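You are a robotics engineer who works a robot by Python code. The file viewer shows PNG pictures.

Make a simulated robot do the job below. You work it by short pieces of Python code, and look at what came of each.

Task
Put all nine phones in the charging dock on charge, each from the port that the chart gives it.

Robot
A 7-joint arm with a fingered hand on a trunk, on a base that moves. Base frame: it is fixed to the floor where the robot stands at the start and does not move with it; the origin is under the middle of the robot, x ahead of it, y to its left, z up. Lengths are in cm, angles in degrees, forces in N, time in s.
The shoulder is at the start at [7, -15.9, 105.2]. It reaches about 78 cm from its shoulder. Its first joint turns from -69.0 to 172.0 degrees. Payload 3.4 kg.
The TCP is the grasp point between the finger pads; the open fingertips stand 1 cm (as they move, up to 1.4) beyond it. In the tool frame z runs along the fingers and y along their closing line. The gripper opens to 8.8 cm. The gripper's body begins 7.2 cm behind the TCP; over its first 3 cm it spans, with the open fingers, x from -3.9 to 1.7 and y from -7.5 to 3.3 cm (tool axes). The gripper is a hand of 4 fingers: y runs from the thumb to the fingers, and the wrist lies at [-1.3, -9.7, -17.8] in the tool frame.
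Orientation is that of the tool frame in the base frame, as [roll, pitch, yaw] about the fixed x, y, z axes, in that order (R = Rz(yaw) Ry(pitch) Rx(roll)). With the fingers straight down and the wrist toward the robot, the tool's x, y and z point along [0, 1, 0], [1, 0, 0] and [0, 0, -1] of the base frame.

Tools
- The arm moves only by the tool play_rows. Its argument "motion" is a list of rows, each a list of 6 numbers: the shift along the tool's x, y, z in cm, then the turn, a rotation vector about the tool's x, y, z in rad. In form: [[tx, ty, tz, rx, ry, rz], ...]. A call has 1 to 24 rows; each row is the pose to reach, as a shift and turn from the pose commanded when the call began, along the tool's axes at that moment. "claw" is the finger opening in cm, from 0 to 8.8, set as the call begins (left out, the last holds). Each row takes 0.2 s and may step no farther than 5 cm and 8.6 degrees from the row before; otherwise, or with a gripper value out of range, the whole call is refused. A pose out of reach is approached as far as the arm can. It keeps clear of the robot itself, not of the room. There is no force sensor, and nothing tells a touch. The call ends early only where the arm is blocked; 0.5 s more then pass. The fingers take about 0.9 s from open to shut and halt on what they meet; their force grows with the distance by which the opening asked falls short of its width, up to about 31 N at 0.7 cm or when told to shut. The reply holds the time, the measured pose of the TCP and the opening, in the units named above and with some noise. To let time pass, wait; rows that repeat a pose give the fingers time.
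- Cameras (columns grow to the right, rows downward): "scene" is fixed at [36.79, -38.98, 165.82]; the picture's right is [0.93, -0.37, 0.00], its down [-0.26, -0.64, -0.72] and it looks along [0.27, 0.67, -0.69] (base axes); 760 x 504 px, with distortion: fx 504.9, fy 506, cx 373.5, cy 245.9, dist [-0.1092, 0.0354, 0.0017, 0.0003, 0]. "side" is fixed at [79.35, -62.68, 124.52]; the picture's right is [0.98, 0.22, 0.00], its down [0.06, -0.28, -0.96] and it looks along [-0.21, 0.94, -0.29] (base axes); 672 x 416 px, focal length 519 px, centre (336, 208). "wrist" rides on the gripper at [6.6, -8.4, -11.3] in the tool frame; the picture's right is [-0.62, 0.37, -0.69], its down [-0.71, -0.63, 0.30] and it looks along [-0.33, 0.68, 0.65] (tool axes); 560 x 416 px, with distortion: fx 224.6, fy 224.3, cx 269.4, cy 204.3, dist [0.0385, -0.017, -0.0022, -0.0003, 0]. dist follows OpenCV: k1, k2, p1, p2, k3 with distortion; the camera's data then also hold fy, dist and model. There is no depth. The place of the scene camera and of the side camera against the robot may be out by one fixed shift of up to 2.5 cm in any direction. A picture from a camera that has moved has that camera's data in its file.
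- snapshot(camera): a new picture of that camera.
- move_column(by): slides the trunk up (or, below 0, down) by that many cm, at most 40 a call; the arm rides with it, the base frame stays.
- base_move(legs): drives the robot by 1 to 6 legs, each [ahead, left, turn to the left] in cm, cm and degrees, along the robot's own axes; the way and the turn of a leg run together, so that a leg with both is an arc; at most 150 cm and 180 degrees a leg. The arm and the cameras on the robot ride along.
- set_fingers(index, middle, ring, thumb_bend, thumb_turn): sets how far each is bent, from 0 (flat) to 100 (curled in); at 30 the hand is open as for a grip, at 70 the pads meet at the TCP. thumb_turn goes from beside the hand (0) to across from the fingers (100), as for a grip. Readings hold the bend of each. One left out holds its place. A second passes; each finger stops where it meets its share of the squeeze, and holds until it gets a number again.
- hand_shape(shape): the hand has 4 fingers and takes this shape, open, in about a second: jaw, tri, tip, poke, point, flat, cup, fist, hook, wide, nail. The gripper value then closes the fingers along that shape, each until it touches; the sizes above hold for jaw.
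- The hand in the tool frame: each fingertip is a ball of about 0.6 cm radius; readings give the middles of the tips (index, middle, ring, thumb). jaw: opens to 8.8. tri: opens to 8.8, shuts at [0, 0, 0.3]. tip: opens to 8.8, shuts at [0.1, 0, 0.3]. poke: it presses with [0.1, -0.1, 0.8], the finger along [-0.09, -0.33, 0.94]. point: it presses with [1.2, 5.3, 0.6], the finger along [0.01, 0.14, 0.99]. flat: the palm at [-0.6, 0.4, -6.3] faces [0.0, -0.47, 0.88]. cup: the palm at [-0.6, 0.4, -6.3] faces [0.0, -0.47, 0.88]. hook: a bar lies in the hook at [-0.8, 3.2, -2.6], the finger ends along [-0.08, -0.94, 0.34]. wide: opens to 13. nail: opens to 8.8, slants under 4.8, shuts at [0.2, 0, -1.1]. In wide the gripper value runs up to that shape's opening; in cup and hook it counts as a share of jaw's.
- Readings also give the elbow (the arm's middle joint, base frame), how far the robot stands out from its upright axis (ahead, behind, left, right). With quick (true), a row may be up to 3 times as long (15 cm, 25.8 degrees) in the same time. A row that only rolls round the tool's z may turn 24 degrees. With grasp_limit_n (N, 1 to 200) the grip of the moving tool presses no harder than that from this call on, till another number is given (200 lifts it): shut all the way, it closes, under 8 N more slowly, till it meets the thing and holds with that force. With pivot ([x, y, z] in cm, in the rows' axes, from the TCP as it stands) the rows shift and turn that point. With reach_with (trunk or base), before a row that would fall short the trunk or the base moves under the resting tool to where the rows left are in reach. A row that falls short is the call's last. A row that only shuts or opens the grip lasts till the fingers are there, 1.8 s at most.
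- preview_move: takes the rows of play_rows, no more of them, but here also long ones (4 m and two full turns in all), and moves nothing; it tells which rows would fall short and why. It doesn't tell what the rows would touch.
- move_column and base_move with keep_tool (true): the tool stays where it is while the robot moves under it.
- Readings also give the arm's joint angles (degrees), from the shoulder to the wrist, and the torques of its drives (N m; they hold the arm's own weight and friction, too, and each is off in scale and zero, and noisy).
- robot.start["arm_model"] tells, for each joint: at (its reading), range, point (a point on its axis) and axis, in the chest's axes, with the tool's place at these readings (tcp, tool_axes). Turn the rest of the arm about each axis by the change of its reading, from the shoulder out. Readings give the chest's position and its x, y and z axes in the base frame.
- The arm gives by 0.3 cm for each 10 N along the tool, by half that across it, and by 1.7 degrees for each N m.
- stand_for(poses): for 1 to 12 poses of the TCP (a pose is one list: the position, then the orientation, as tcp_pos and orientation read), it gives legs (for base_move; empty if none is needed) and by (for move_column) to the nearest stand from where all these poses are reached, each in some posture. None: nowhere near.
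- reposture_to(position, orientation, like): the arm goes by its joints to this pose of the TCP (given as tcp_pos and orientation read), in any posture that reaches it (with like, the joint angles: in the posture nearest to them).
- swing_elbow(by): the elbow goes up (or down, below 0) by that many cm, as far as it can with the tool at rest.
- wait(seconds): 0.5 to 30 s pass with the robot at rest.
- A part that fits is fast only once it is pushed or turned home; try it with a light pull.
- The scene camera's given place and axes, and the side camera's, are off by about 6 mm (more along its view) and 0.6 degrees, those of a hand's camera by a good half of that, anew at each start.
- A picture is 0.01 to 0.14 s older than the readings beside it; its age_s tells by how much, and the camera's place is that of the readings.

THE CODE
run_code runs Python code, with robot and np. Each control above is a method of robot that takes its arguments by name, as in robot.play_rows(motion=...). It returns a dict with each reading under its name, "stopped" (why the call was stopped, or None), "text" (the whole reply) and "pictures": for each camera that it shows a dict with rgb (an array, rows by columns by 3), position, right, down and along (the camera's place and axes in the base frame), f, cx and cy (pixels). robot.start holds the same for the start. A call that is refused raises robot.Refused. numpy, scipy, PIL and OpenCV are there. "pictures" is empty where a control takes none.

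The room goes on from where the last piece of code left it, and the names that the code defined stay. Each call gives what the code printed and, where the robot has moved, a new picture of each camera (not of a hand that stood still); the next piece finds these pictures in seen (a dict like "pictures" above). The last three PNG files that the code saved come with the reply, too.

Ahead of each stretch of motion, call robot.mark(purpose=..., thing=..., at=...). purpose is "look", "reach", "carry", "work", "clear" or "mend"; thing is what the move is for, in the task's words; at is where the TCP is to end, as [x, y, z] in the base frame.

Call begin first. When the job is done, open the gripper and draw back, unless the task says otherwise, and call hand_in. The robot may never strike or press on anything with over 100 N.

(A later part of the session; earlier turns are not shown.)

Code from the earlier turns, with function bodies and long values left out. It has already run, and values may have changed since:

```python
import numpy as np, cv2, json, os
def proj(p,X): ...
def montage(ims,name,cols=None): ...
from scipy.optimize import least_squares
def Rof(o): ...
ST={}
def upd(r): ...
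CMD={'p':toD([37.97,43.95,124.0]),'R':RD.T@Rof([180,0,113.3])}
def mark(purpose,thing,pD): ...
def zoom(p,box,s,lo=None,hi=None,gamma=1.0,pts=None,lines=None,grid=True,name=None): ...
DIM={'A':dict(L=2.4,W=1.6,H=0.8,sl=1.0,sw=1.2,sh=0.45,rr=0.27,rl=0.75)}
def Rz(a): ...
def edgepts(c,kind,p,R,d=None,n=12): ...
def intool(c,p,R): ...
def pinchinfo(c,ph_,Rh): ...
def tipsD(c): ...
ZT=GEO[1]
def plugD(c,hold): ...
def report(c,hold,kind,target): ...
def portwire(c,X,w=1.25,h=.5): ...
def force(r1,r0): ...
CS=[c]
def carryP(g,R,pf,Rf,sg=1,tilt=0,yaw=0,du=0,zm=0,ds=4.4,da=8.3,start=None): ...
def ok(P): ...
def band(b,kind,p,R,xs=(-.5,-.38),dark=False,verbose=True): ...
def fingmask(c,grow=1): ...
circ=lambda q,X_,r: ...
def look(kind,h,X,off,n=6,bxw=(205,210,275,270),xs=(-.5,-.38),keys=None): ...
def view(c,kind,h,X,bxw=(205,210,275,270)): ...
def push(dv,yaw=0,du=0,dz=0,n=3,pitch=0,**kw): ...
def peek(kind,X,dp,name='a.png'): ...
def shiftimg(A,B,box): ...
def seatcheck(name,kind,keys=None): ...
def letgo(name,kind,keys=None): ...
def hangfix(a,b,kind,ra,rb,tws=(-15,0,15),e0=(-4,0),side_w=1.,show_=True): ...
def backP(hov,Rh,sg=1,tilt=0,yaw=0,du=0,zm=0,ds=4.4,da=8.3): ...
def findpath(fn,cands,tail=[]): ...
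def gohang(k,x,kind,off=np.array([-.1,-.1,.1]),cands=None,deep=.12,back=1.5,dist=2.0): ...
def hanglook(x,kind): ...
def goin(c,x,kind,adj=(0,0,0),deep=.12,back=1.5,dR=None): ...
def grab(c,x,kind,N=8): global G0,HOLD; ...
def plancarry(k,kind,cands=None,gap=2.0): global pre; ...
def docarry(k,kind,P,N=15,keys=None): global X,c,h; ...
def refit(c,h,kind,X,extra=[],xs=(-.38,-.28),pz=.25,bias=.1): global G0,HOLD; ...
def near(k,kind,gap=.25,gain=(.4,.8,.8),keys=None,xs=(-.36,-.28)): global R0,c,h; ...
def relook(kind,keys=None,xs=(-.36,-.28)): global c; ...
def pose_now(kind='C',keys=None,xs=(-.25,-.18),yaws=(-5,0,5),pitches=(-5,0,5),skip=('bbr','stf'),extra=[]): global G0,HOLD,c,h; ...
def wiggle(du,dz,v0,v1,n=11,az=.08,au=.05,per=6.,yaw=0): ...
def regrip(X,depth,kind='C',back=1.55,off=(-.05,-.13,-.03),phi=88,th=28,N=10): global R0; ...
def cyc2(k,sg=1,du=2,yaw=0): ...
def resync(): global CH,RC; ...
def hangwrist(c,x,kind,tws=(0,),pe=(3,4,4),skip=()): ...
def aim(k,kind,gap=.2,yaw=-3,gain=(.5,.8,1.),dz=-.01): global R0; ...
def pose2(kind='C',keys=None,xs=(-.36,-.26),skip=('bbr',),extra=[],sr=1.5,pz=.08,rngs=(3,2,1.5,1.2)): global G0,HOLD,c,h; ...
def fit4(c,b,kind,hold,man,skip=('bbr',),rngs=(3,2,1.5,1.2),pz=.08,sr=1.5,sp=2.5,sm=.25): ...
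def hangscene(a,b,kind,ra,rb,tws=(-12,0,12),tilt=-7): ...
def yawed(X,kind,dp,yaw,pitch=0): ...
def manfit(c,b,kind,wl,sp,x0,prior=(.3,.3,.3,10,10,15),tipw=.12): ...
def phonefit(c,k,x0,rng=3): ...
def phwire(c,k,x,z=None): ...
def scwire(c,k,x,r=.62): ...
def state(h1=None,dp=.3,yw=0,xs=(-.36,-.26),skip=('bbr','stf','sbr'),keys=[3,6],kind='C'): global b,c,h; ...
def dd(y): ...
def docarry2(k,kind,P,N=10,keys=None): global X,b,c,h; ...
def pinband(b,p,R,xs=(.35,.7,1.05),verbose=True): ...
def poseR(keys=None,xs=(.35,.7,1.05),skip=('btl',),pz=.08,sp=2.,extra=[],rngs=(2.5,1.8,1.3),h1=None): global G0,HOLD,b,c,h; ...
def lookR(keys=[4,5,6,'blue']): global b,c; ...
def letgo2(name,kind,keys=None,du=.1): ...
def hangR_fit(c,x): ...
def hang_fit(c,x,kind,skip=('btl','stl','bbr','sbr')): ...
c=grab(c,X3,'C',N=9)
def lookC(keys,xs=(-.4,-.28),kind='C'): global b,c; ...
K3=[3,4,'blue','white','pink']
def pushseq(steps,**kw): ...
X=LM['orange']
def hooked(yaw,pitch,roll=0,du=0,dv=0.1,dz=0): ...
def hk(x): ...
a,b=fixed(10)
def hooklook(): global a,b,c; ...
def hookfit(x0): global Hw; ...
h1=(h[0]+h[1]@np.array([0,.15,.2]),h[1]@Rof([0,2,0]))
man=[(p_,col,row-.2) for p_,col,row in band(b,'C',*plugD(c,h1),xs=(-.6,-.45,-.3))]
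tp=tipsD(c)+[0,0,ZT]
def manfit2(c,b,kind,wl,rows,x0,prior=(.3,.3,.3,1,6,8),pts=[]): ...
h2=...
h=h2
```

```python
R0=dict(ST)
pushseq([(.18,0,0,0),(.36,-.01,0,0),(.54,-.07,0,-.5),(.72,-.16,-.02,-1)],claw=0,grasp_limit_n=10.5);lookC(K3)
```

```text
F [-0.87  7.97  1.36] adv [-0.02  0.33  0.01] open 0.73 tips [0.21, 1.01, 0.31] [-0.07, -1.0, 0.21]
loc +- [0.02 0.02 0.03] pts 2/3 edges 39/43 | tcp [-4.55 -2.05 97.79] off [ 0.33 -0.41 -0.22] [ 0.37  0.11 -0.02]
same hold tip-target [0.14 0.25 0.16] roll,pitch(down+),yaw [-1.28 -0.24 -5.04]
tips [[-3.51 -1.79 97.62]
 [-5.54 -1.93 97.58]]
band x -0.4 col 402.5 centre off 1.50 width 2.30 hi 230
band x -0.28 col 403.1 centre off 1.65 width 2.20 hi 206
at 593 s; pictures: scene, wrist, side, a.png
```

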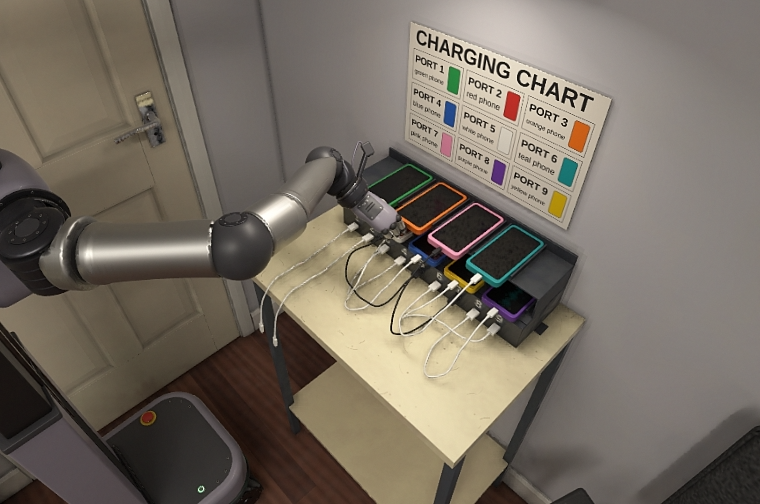

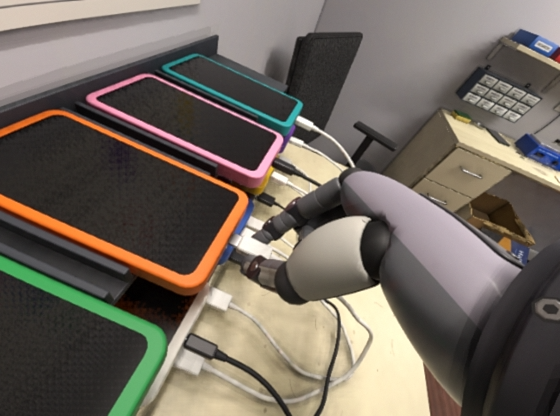

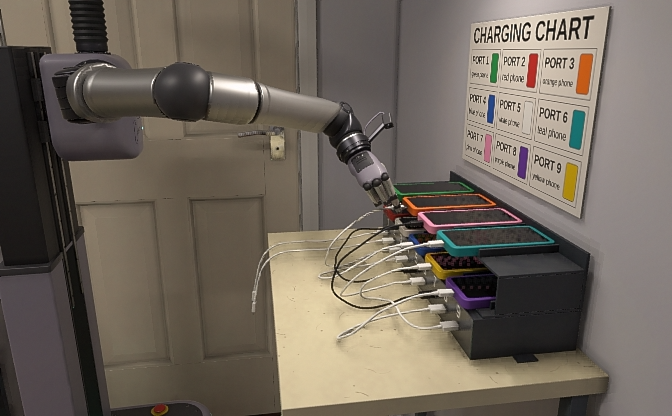

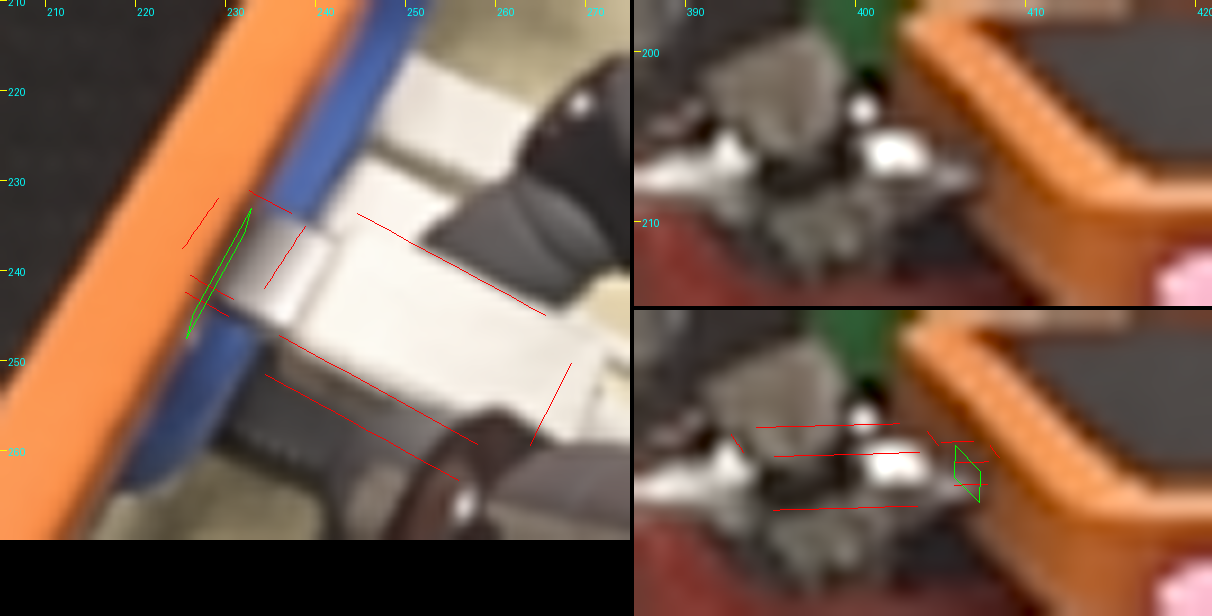

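```python
montage([zoom(c,(218,224,278,268),13,lo=60,hi=255,lines=[portwire(c,X,.97,.35)]),zoom(b,(386,198,414,214),22,gamma=.8,lines=[portwire(b,X,.97,.35)])],'b.png')
man=[(p_,col,row-.2) for p_,col,row in band(b,'C',*yawed(X+[.1,0,-.05],'C',0.,0,-2),xs=(-.42,-.3))]
pc=np.array([-1.5,0,0]);h1=intool(c,*yawed(X+[.1,0,-.05],'C',0.,0,-2))
h2=fit4(c,b,'C',h1,man+[(np.array([-2.05,0,.28]),392.5,206.0-.2)],skip=('bbr','sbr','stl','stf'),pz=.12,sr=1,sp=4,rngs=(2.5,1.5,1.2));report(c,h2,'C',X);print(pinchinfo(c,*h2));view(c,'C',h2,X);phonefit(c,'orange',[0,0,0])
```

```text
band x -0.42 col 401.0 centre off -0.05 width 2.20 hi 160
band x -0.3 col 401.6 centre off 0.10 width 2.30 hi 236
d [ 0.02 -0.    0.12 -0.73  3.95 -2.31] side [ 0.03 -0.07  0.1 ] [('btl', 0.5), ('bbl', -0.3), ('sbl', -0.2), ('btr', -0.2), ('btr', 0.2), ('str', -0.2), ('btf', -0.0), ('btf', 0.0), ('btb', -0.0)]
tip-target [ 0.19  0.02 -0.07] roll,pitch(down+),yaw [-0.73  1.93 -2.34]
[[-1.1  -1.1  -0.18]
 [-1.31  0.92 -0.2 ]]
orange shift u,v,yaw [-0.03  0.01  0.06] +- [0.01 0.01 0.12] 19 [[-2.5, 0.7], [-1.8, 0.7], [-0.9, 0.7], [0.0, 0.7], [0.9, 0.7], [1.8, 0.7], [2.5, 0.7], [-3.4, 1.6], [-3.4, 2.2], [-3.4, 2.9], [-3.4, 3.8], [-3.4, 6.0], [-3.4, 9.0], [3.4, 1.6], [3.4, 2.2], [3.4, 2.9], [3.4, 3.8], [3.4, 6.0], [3.4, 9.0]]
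at 593 s; pictures: b.png, a.png
```

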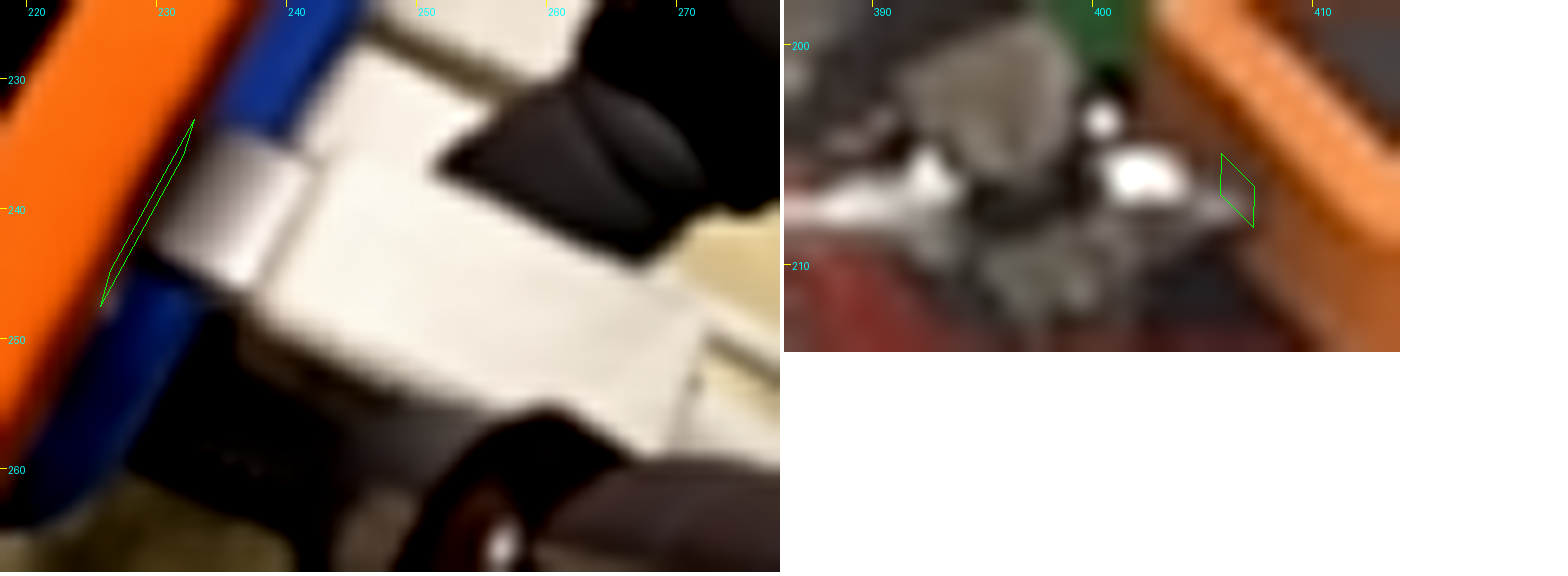

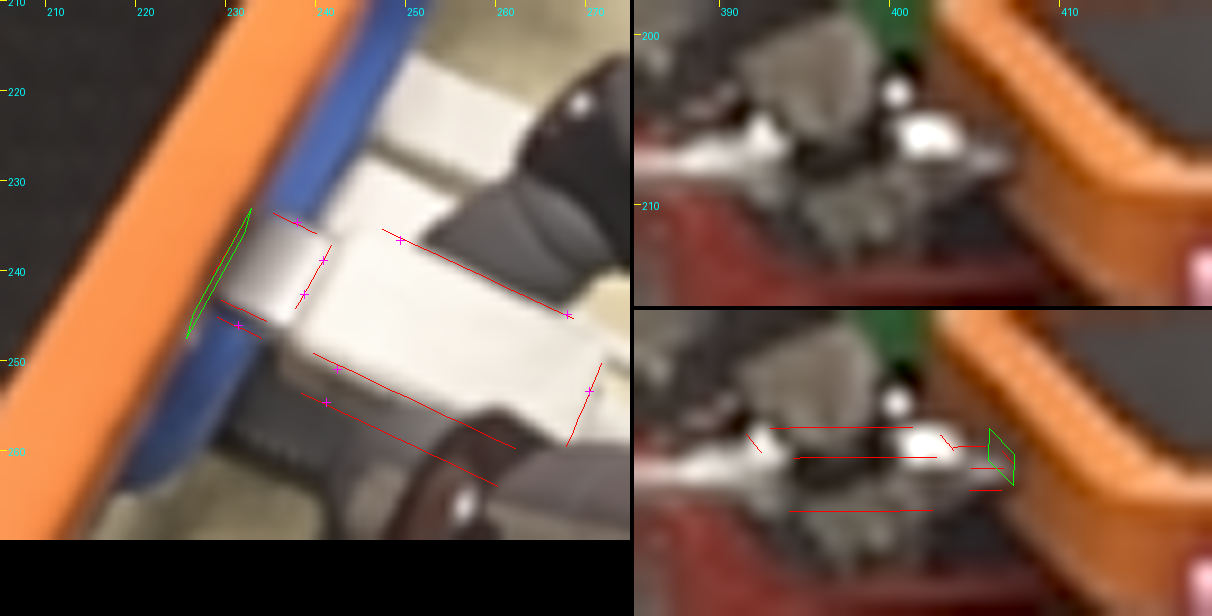

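```python
h=h2;HOLD=h
mark('mend','USB-C plug of the port 3 cable, lined up anew',CMD['p']+[0,-.6,.1])
push(-.6,du=0,dz=.1,n=2);lookC(K3)
```

```text
F [-0.74 -0.07  1.87] adv [-0.21 -0.01  0.1 ] open 0.68 tips [0.21, 1.01, 0.31] [0.05, -0.95, 0.19]
loc +- [0.02 0.03 0.03] pts 1/3 edges 36/43 | tcp [-4.76 -2.26 97.89] off [ 0.12 -0.02 -0.22] [0.55 0.04 0.19]
same hold tip-target [-0.04 -0.19  0.06] roll,pitch(down+),yaw [-0.68  1.74 -2.12]
tips [[-3.74 -2.   97.74]
 [-5.71 -2.05 97.78]]
band x -0.4 col 399.9 centre off 0.10 width 2.30 hi 168
band x -0.28 col 400.6 centre off 0.20 width 2.30 hi 242
at 594 s; pictures: scene, wrist, side, a.png
```

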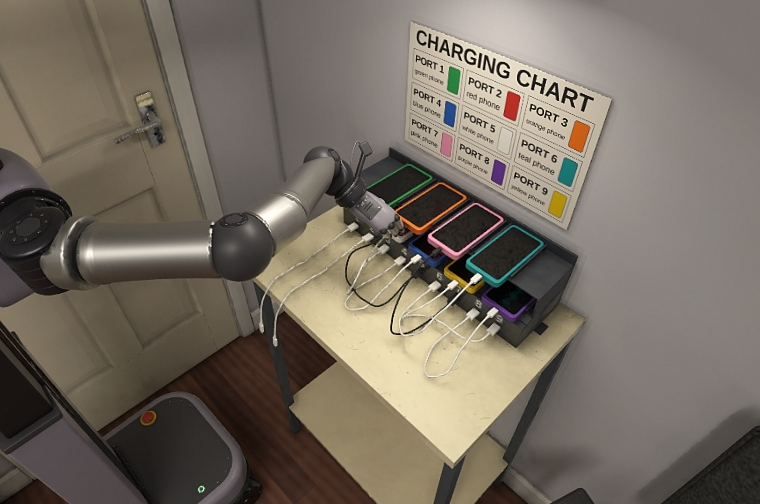

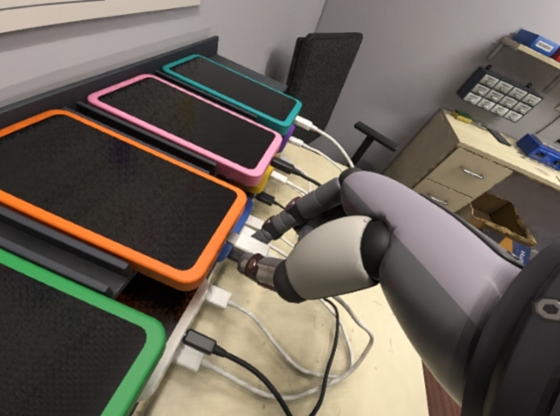

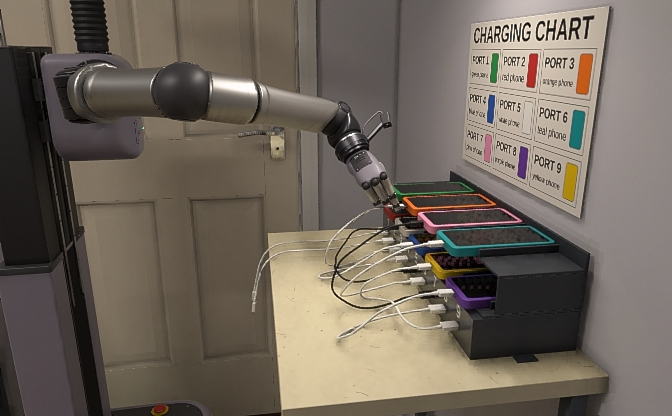

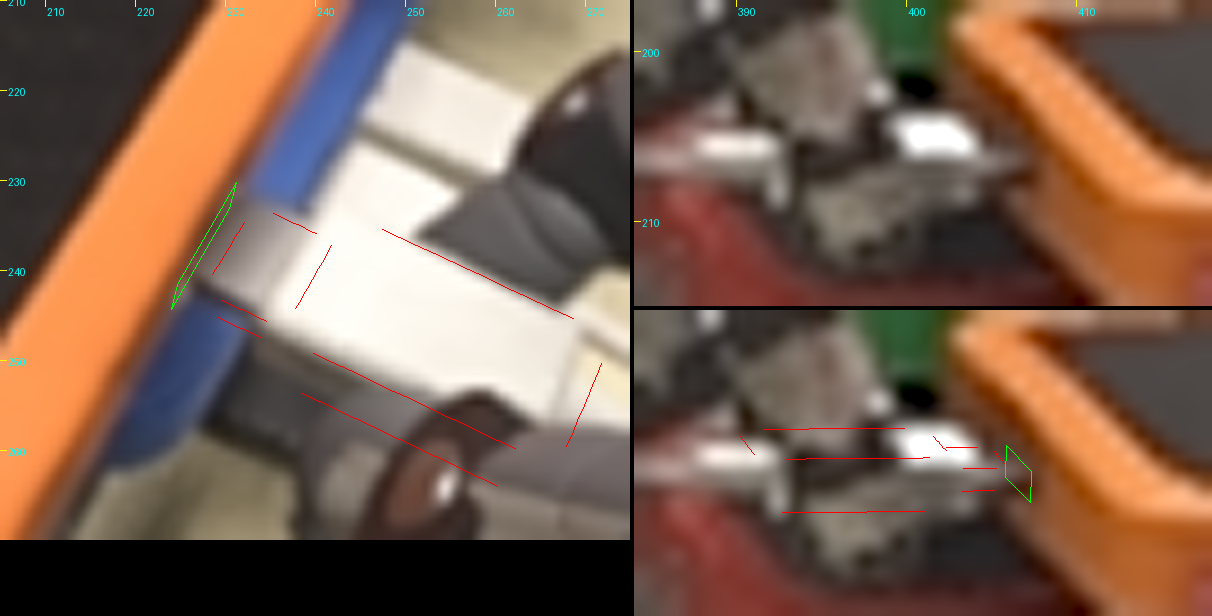

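```python
h1=(h[0]+h[1]@np.array([.2,0,0]),h[1])
man=[(p_,col,row-.2) for p_,col,row in band(b,'C',*plugD(c,h1),xs=(-.42,-.3))]
h2=fit4(c,b,'C',h1,man,skip=('bbr','sbr','stl','stf'),pz=.08,sr=1,sp=2,rngs=(2,1.5,1.2));report(c,h2,'C',X);print(pinchinfo(c,*h2));view(c,'C',h2,X)
```

```text
band x -0.42 col 400.9 centre off 0.20 width 2.30 hi 242
band x -0.3 col 401.5 centre off 0.20 width 2.30 hi 241
d [-0.03  0.01  0.    0.   -0.37 -2.3 ] side [-0.  0.] [('btl', 0.0), ('bbl', -0.6), ('sbl', -0.1), ('btr', 0.2), ('str', -0.0), ('btf', -0.1), ('btf', 0.0), ('btb', 0.4)]
tip-target [ 0.04 -0.02  0.07] roll,pitch(down+),yaw [-0.74  1.34 -4.41]
[[-1.23 -1.1  -0.18]
 [-1.43  0.86 -0.12]]
at 594 s; pictures: a.png
```

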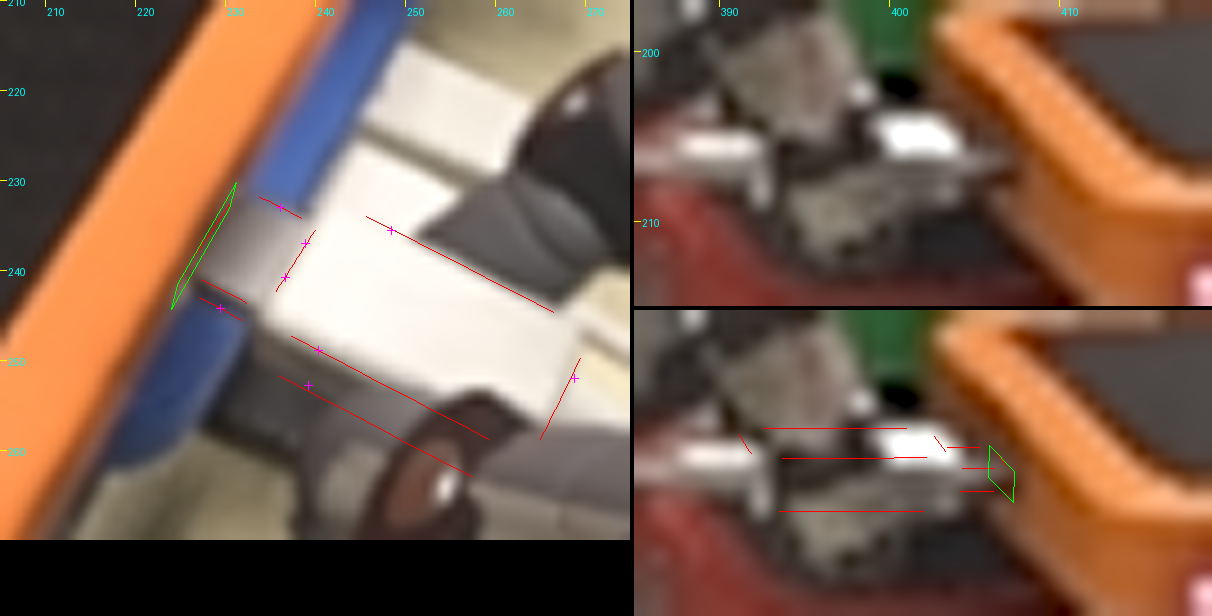

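```python
h=h2;HOLD=h;R0=dict(ST)
mark('work','USB-C plug into the orange phone',CMD['p']+[0,.9,0])
pushseq([(.0,-.04,-.07,0),(.15,-.06,-.09,0),(.33,-.1,-.12,-.5),(.52,-.19,-.16,-1)]);lookC(K3)
```

```text
F [-0.93  5.33 -0.39] adv [-0.11  0.45 -0.21] open 0.68 tips [0.21, 1.01, 0.31] [0.05, -0.95, 0.19]
loc +- [0.02 0.02 0.03] pts 1/3 edges 38/38 | tcp [-4.98 -2.05 97.68] off [ 0.09 -0.32 -0.27] [-0.07  0.11  0.03]
same hold tip-target [-0.18  0.19 -0.12] roll,pitch(down+),yaw [-0.57  1.92 -5.59]
tips [[-4.   -1.81 97.57]
 [-5.97 -1.82 97.62]]
band x -0.4 col 401.7 centre off -0.25 width 2.40 hi 241
band x -0.28 col 402.3 centre off -0.20 width 2.30 hi 241
at 595 s; pictures: scene, wrist, side, a.png
```

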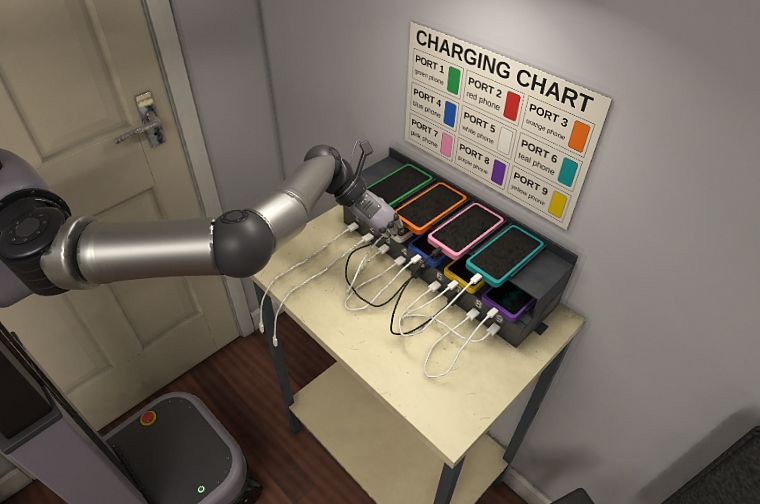

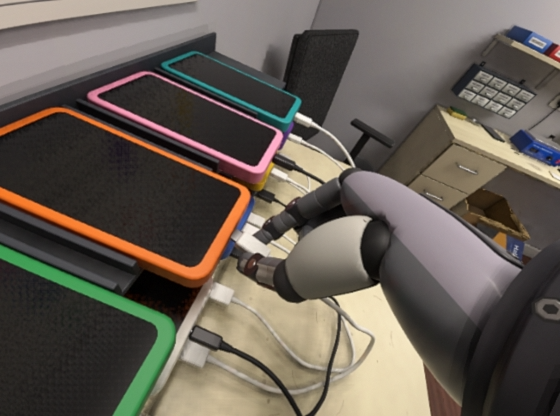

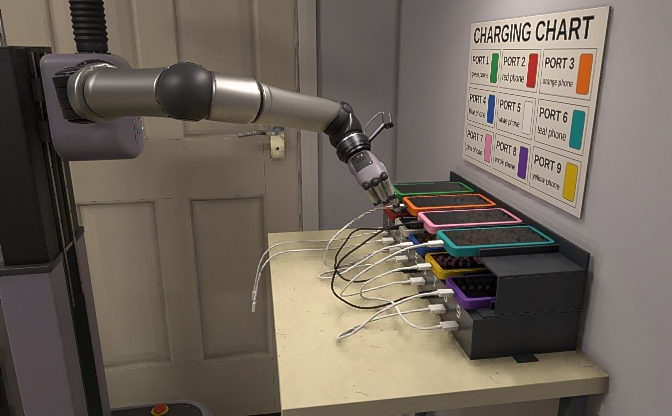

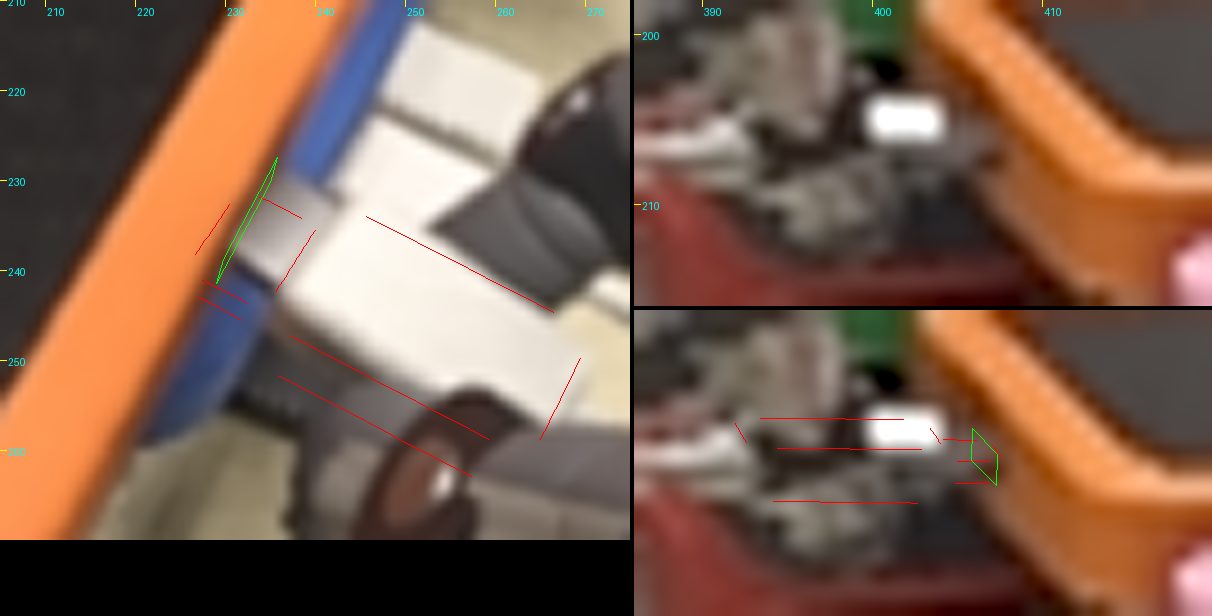

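```python
def stateC(dp,yw,pt=0,xs=(-.42,-.3),skip=('bbr','sbr','stl','stf'),extra=[],du=0):
    global h,HOLD
    Hw=yawed(X+[du,0,0],'C',dp,yw,pt);h1=intool(c,*Hw)
    man=[(p_,col,row-.2) for p_,col,row in band(b,'C',*Hw,xs=xs)] if xs else []
    h=fit4(c,b,'C',h1,man+extra,skip=skip,pz=.08,sr=1,sp=3,rngs=(2.5,1.8,1.2));HOLD=h;report(c,h,'C',X);print('pinch',pinchinfo(c,*h));view(c,'C',h,X)
stateC(.1,-10,-2)
```

```text
band x -0.42 col 401.2 centre off -0.20 width 2.30 hi 240
band x -0.3 col 401.8 centre off -0.15 width 2.40 hi 241
d [-0.03  0.05  0.03  0.36 -1.24 -1.55] side [0.08 0.02] [('btl', -0.1), ('sbl', -0.4), ('btr', -0.0), ('btr', 0.4), ('str', 0.1), ('btf', -0.2), ('btf', 0.0), ('btb', 0.4)]
tip-target [0.01 0.06 0.08] roll,pitch(down+),yaw [  0.44  -3.23 -11.56]
pinch [[-1.04 -1.08 -0.2 ]
 [-1.44  0.85 -0.14]]
at 595 s; pictures: a.png
```

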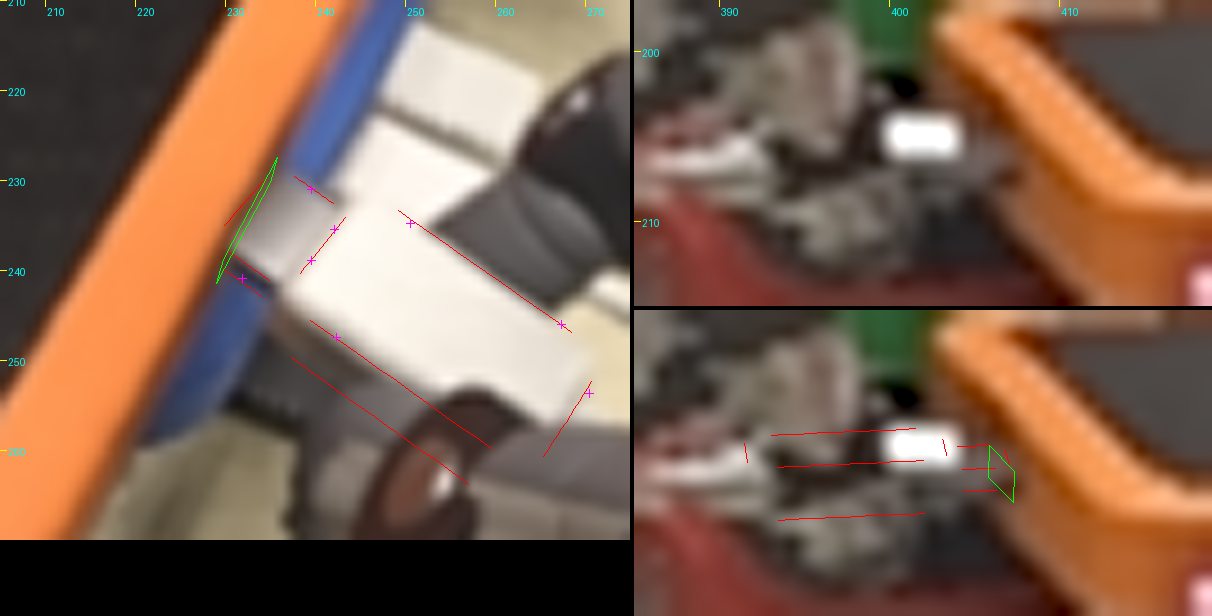

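```python
push(.25,du=.15,dz=.02,n=3,claw=0,grasp_limit_n=12.5);lookC(K3);stateC(.15,-3,-2)
```

```text
F [-3.62  6.68 -0.69] adv [ 0.15  0.57 -0.3 ] open 0.76 tips [1.06, 0.64, 0.31] [-0.03, -0.74, 0.06]
loc +- [0.02 0.02 0.03] pts 1/2 edges 38/38 | tcp [-4.82 -1.73 97.63] off [ 0.11 -0.25 -0.34] [0.09 0.08 0.08]
same hold tip-target [ 0.21  0.38 -0.  ] roll,pitch(down+),yaw [  0.29  -3.37 -11.46]
tips [[-4.09 -0.72 97.93]
 [-5.57 -1.65 97.6 ]]
band x -0.4 col 403.1 centre off -0.35 width 2.60 hi 232
band x -0.28 col 403.7 centre off -0.30 width 2.50 hi 226
band x -0.42 col 401.6 centre off -0.65 width 2.40 hi 126
band x -0.3 col 402.2 centre off -0.20 width 2.50 hi 199
d [-0.05  0.08  0.04  0.01 -2.81 -4.06] side [ 0.35 -0.11] [('sbl', -0.0), ('btr', 0.0), ('btf', 0.0)]
tip-target [0.06 0.09 0.14] roll,pitch(down+),yaw [ 0.25 -4.81 -7.07]
pinch [[-0.06 -0.67  0.05]
 [-1.19  0.68 -0.18]]
at 597 s; pictures: scene, wrist, side, a.png
```

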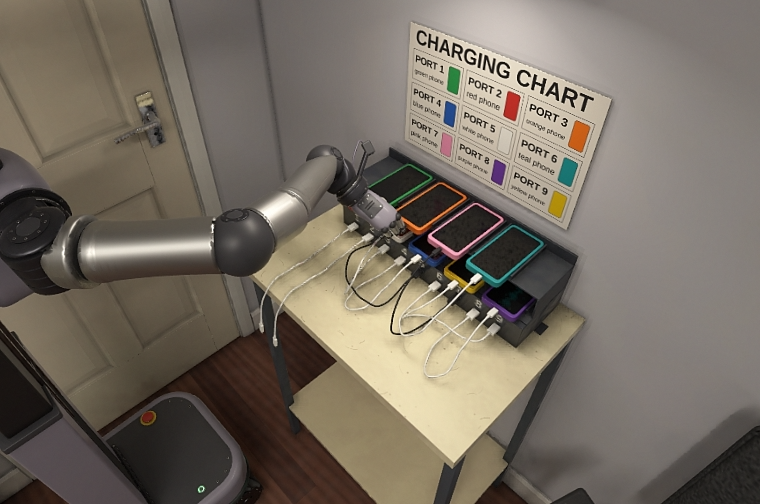

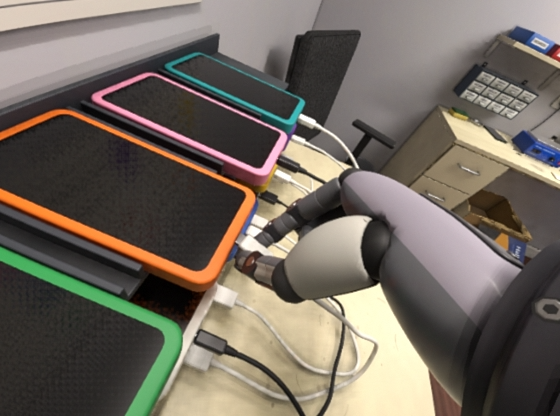

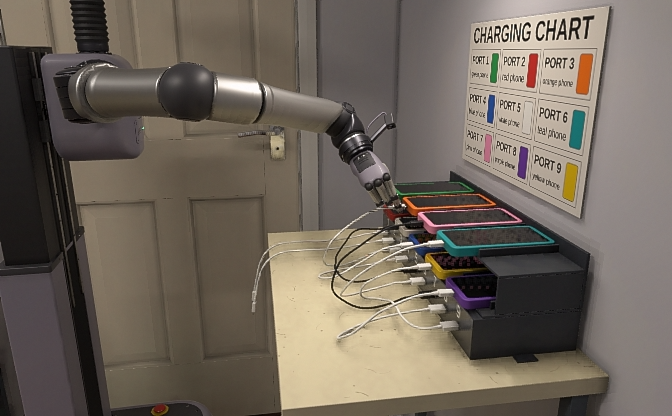

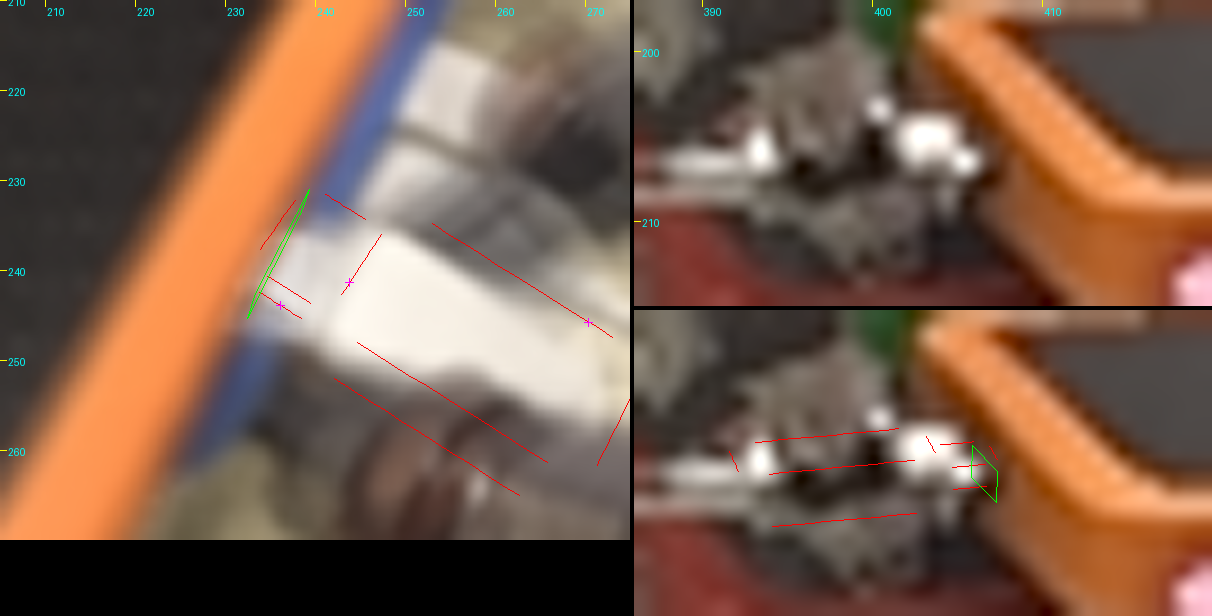

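```python
lookC(K3);stateC(.15,-10,-2)
```

```text
loc +- [0.03 0.03 0.05] pts 0/1 edges 38/42 | tcp [-4.98 -1.63 97.71] off [-0.06 -0.16 -0.26] [0.15 0.39 0.21]
same hold tip-target [-0.08  0.19  0.19] roll,pitch(down+),yaw [ 0.47 -4.87 -6.97]
tips [[-4.24 -0.62 97.97]
 [-5.71 -1.56 97.65]]
band x -0.4 col 401.6 centre off 0.35 width 2.40 hi 129
band x -0.28 col 402.3 centre off 0.80 width 2.50 hi 203
band x -0.42 col 401.4 centre off -0.65 width 2.80 hi 114
band x -0.3 col 402.1 centre off -0.00 width 2.50 hi 188
d [ 0.08 -0.03  0.08 -0.54  0.71  3.86] side [ 0.41 -0.24] [('btl', 0.2), ('sbl', -0.1), ('btr', -1.0), ('str', -0.2), ('btf', 0.2), ('btf', -0.2)]
tip-target [-0.09  0.24  0.06] roll,pitch(down+),yaw [-0.65 -1.26 -6.14]
pinch [[-0.13 -0.68  0.12]
 [-1.22  0.69 -0.16]]
at 597 s; pictures: a.png
```

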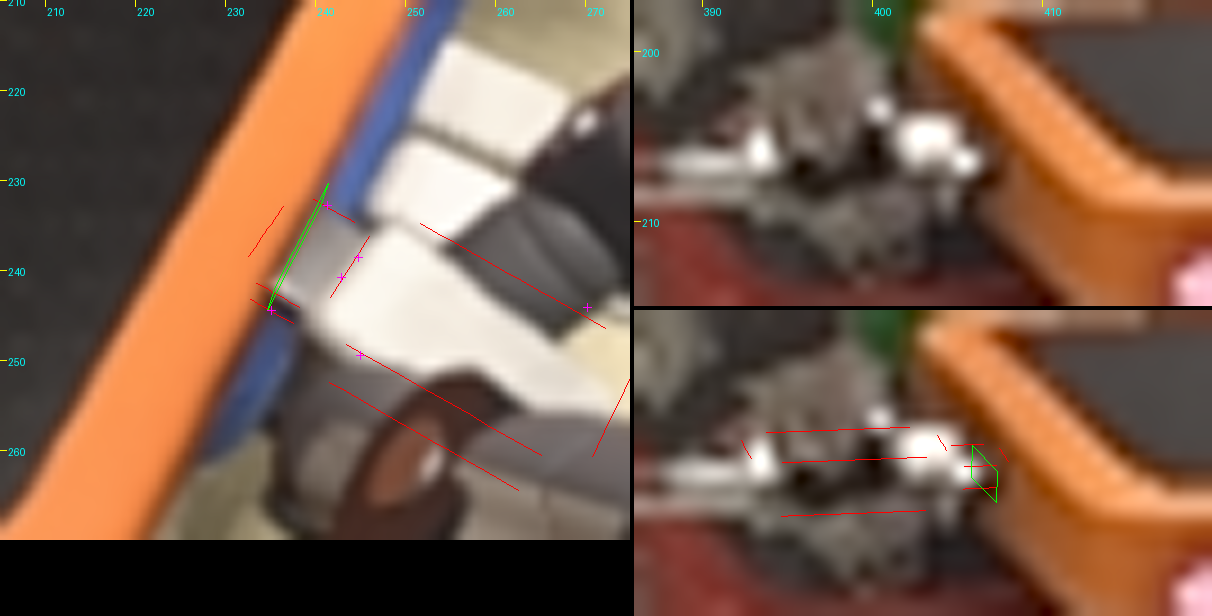

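```python
xo=phonefit(c,'orange',[0,0,0])
montage([zoom(c,(228,224,288,268),13,lo=100,hi=255),zoom(b,(386,198,414,214),22,gamma=.8,lines=[portwire(b,X,.97,.35)])],'b.png')
h2=manfit2(c,b,'C',[('btr',(254,238.5)),('btr',(266,248.3)),('btr',(272,253.2)),('btl',(243,248.5)),('btf',(245.2,238)),('btf',(242.3,242)),('str',(243,234.2)),('sbl',(236,245.3))],[((-.25,0,.31),403.3,205.1-.2,.25),((-2.05,0,.28),393.3,205.6-.2,.4)],np.array([-.1,.2,.0,0,-1,-13]))
view(c,'C',h2,X,bxw=(215,215,285,275))
```

```text
orange shift u,v,yaw [-0.02  0.01  0.17] +- [0.01 0.01 0.14] 19 [[-2.5, 0.7], [-1.8, 0.7], [-0.9, 0.7], [0.0, 0.7], [0.9, 0.7], [1.8, 0.7], [2.5, 0.7], [-3.4, 1.6], [-3.4, 2.2], [-3.4, 2.9], [-3.4, 3.8], [-3.4, 6.0], [-3.4, 9.0], [3.4, 1.6], [3.4, 2.2], [3.4, 2.9], [3.4, 3.8], [3.4, 6.0], [3.4, 9.0]]
tip,rpy [ -0.01   0.24   0.04   0.51  -4.22 -15.56] +- [0.04 0.03 0.06 1.18 2.23 1.49] res [ 0.16  0.22  0.25 -3.14 -0.93  0.86  0.39  0.04 -0.    0.2 ] tips [[-0.02 -0.72  0.19]
 [-1.33  0.45 -0.05]]
at 597 s; pictures: b.png, a.png
```

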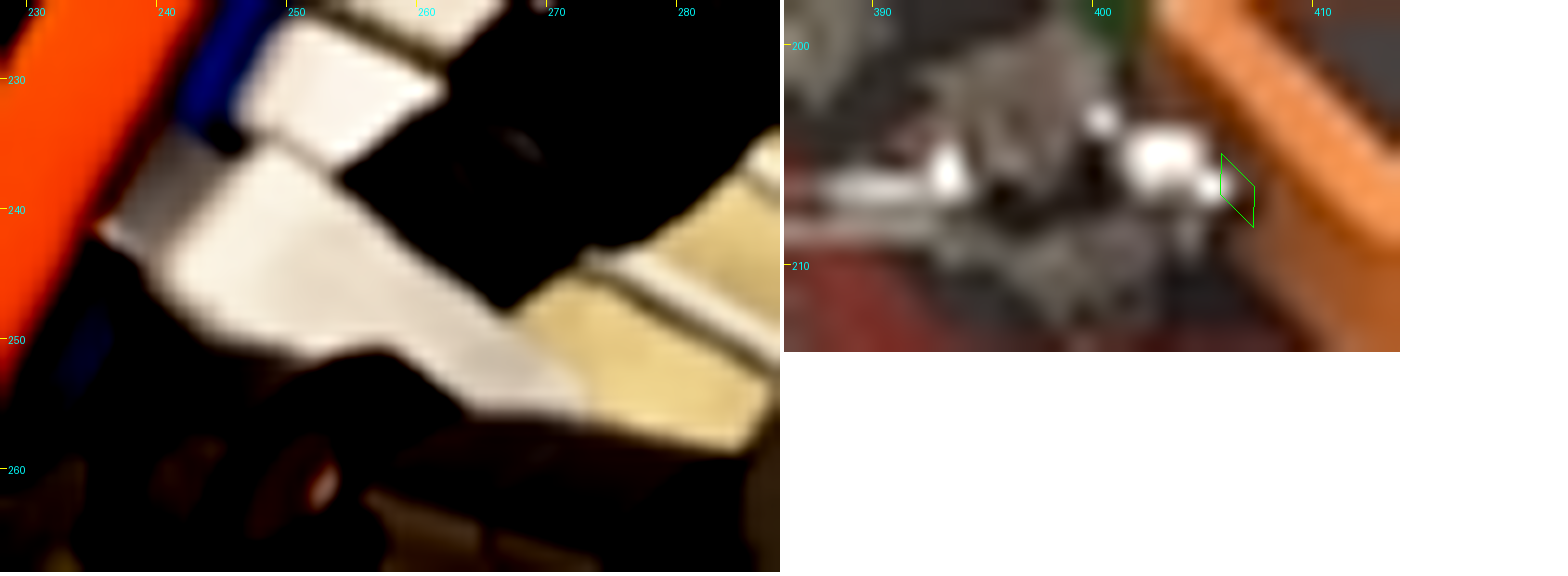

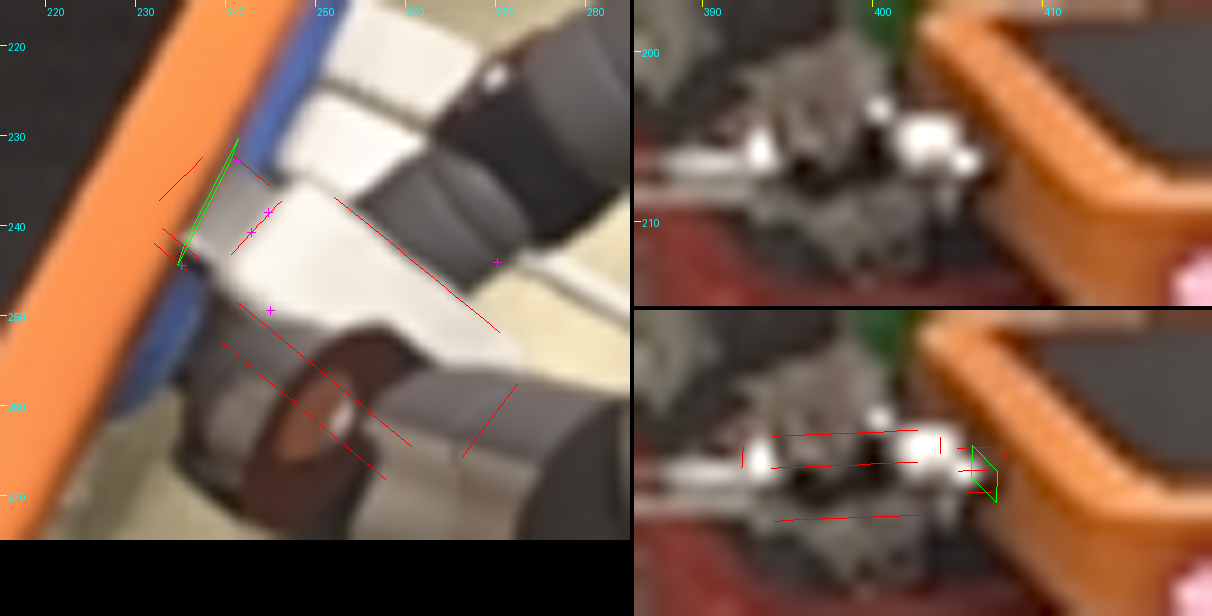

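```python
import inspect
r=upd(robot.wait(seconds=.5));print(r['text'][:900]);print('force',force(ST,R0))
stateC(.24,-15,-4) if False else None
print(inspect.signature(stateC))
c_=peek('C',X,.24)
```

```text
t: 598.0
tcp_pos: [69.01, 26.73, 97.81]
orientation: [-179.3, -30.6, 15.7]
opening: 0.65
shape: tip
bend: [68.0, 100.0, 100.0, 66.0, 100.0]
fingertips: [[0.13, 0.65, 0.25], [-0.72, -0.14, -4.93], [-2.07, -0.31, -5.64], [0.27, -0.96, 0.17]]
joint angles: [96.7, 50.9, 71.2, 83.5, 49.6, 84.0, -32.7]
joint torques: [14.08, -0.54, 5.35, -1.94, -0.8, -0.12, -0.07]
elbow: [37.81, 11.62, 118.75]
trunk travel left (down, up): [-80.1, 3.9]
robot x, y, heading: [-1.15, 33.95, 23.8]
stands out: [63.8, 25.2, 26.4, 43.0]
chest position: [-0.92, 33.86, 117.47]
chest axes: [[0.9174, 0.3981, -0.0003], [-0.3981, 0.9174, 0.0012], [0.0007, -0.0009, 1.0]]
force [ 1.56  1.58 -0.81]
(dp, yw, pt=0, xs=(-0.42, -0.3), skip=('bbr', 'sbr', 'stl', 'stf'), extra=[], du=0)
at 598 s; pictures: scene, wrist, side, a.png
```

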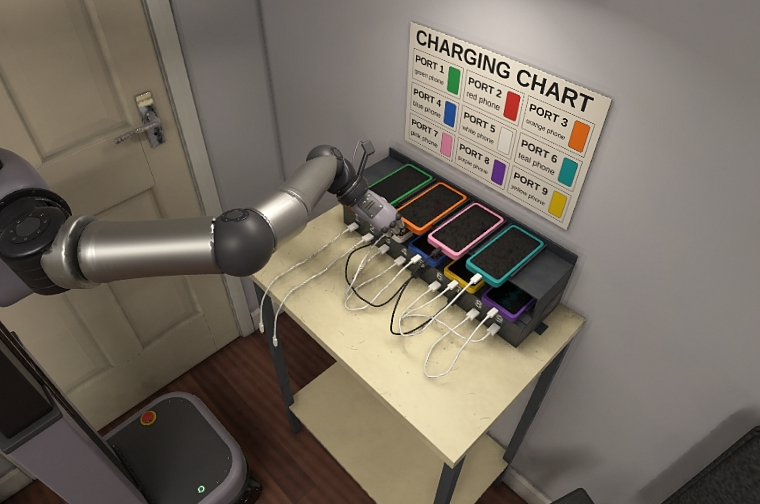

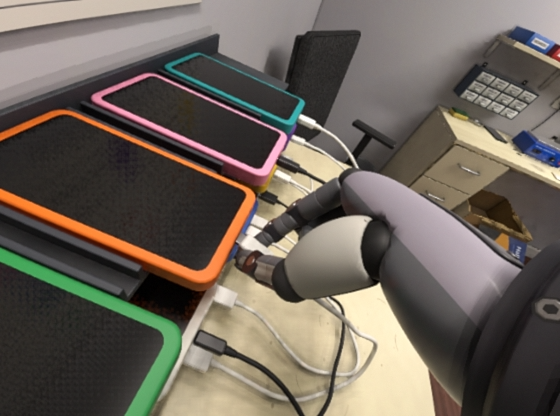

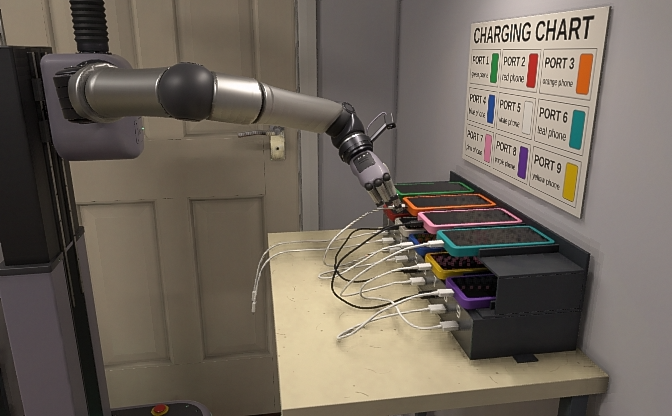

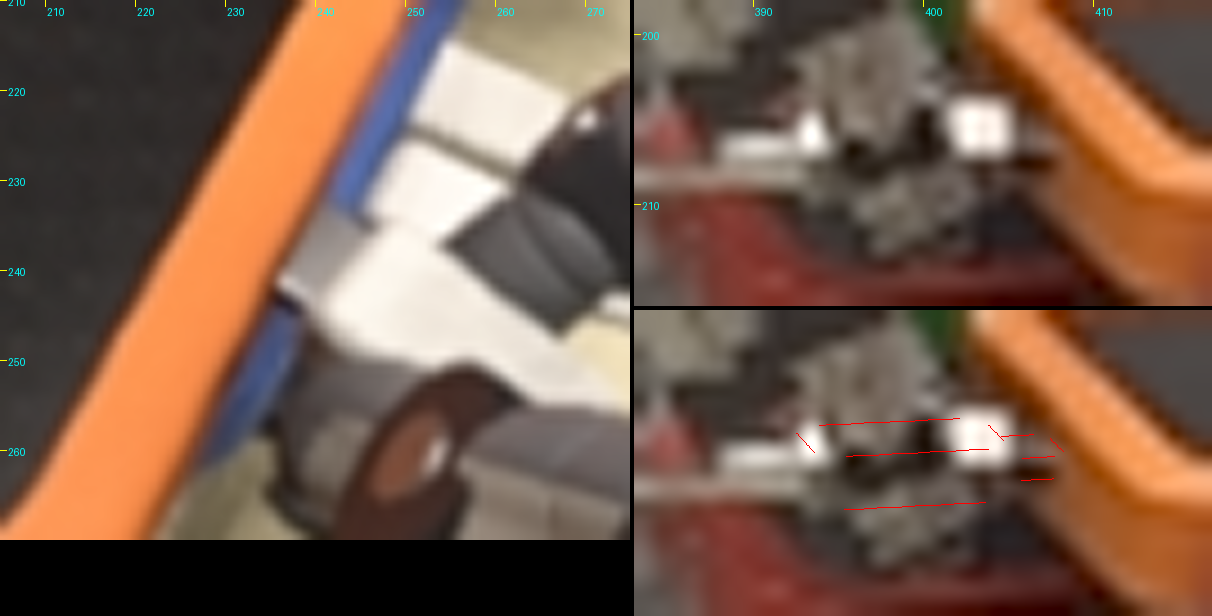

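```python
stateC(.24,-12,-3)
print('tips',tipsD(c)+[0,0,ZT],'R0 tips',R0['fingertips'][0],R0['fingertips'][3],R0['opening'],'off',c['off'])
```

```text
band x -0.42 col 401.9 centre off -0.15 width 2.40 hi 164
band x -0.3 col 402.6 centre off 0.10 width 2.70 hi 231
d [-0.    0.14 -0.02  0.54 -2.87 -6.94] side [ 0.17 -0.09] [('btl', -0.3), ('sbl', 0.0), ('btr', -0.0), ('btr', 0.5), ('btf', -0.2), ('btf', 0.2)]
tip-target [0.14 0.21 0.09] roll,pitch(down+),yaw [  1.08  -5.81 -18.99]
pinch [[ 0.01 -0.6   0.16]
 [-1.38  0.49 -0.04]]
tips [[-4.24 -0.62 97.97]
 [-5.71 -1.56 97.65]] R0 tips [0.21, 1.01, 0.31] [0.05, -0.95, 0.19] 0.68 off [-0.05 -0.15 -0.27]
at 598 s; pictures: a.png
```

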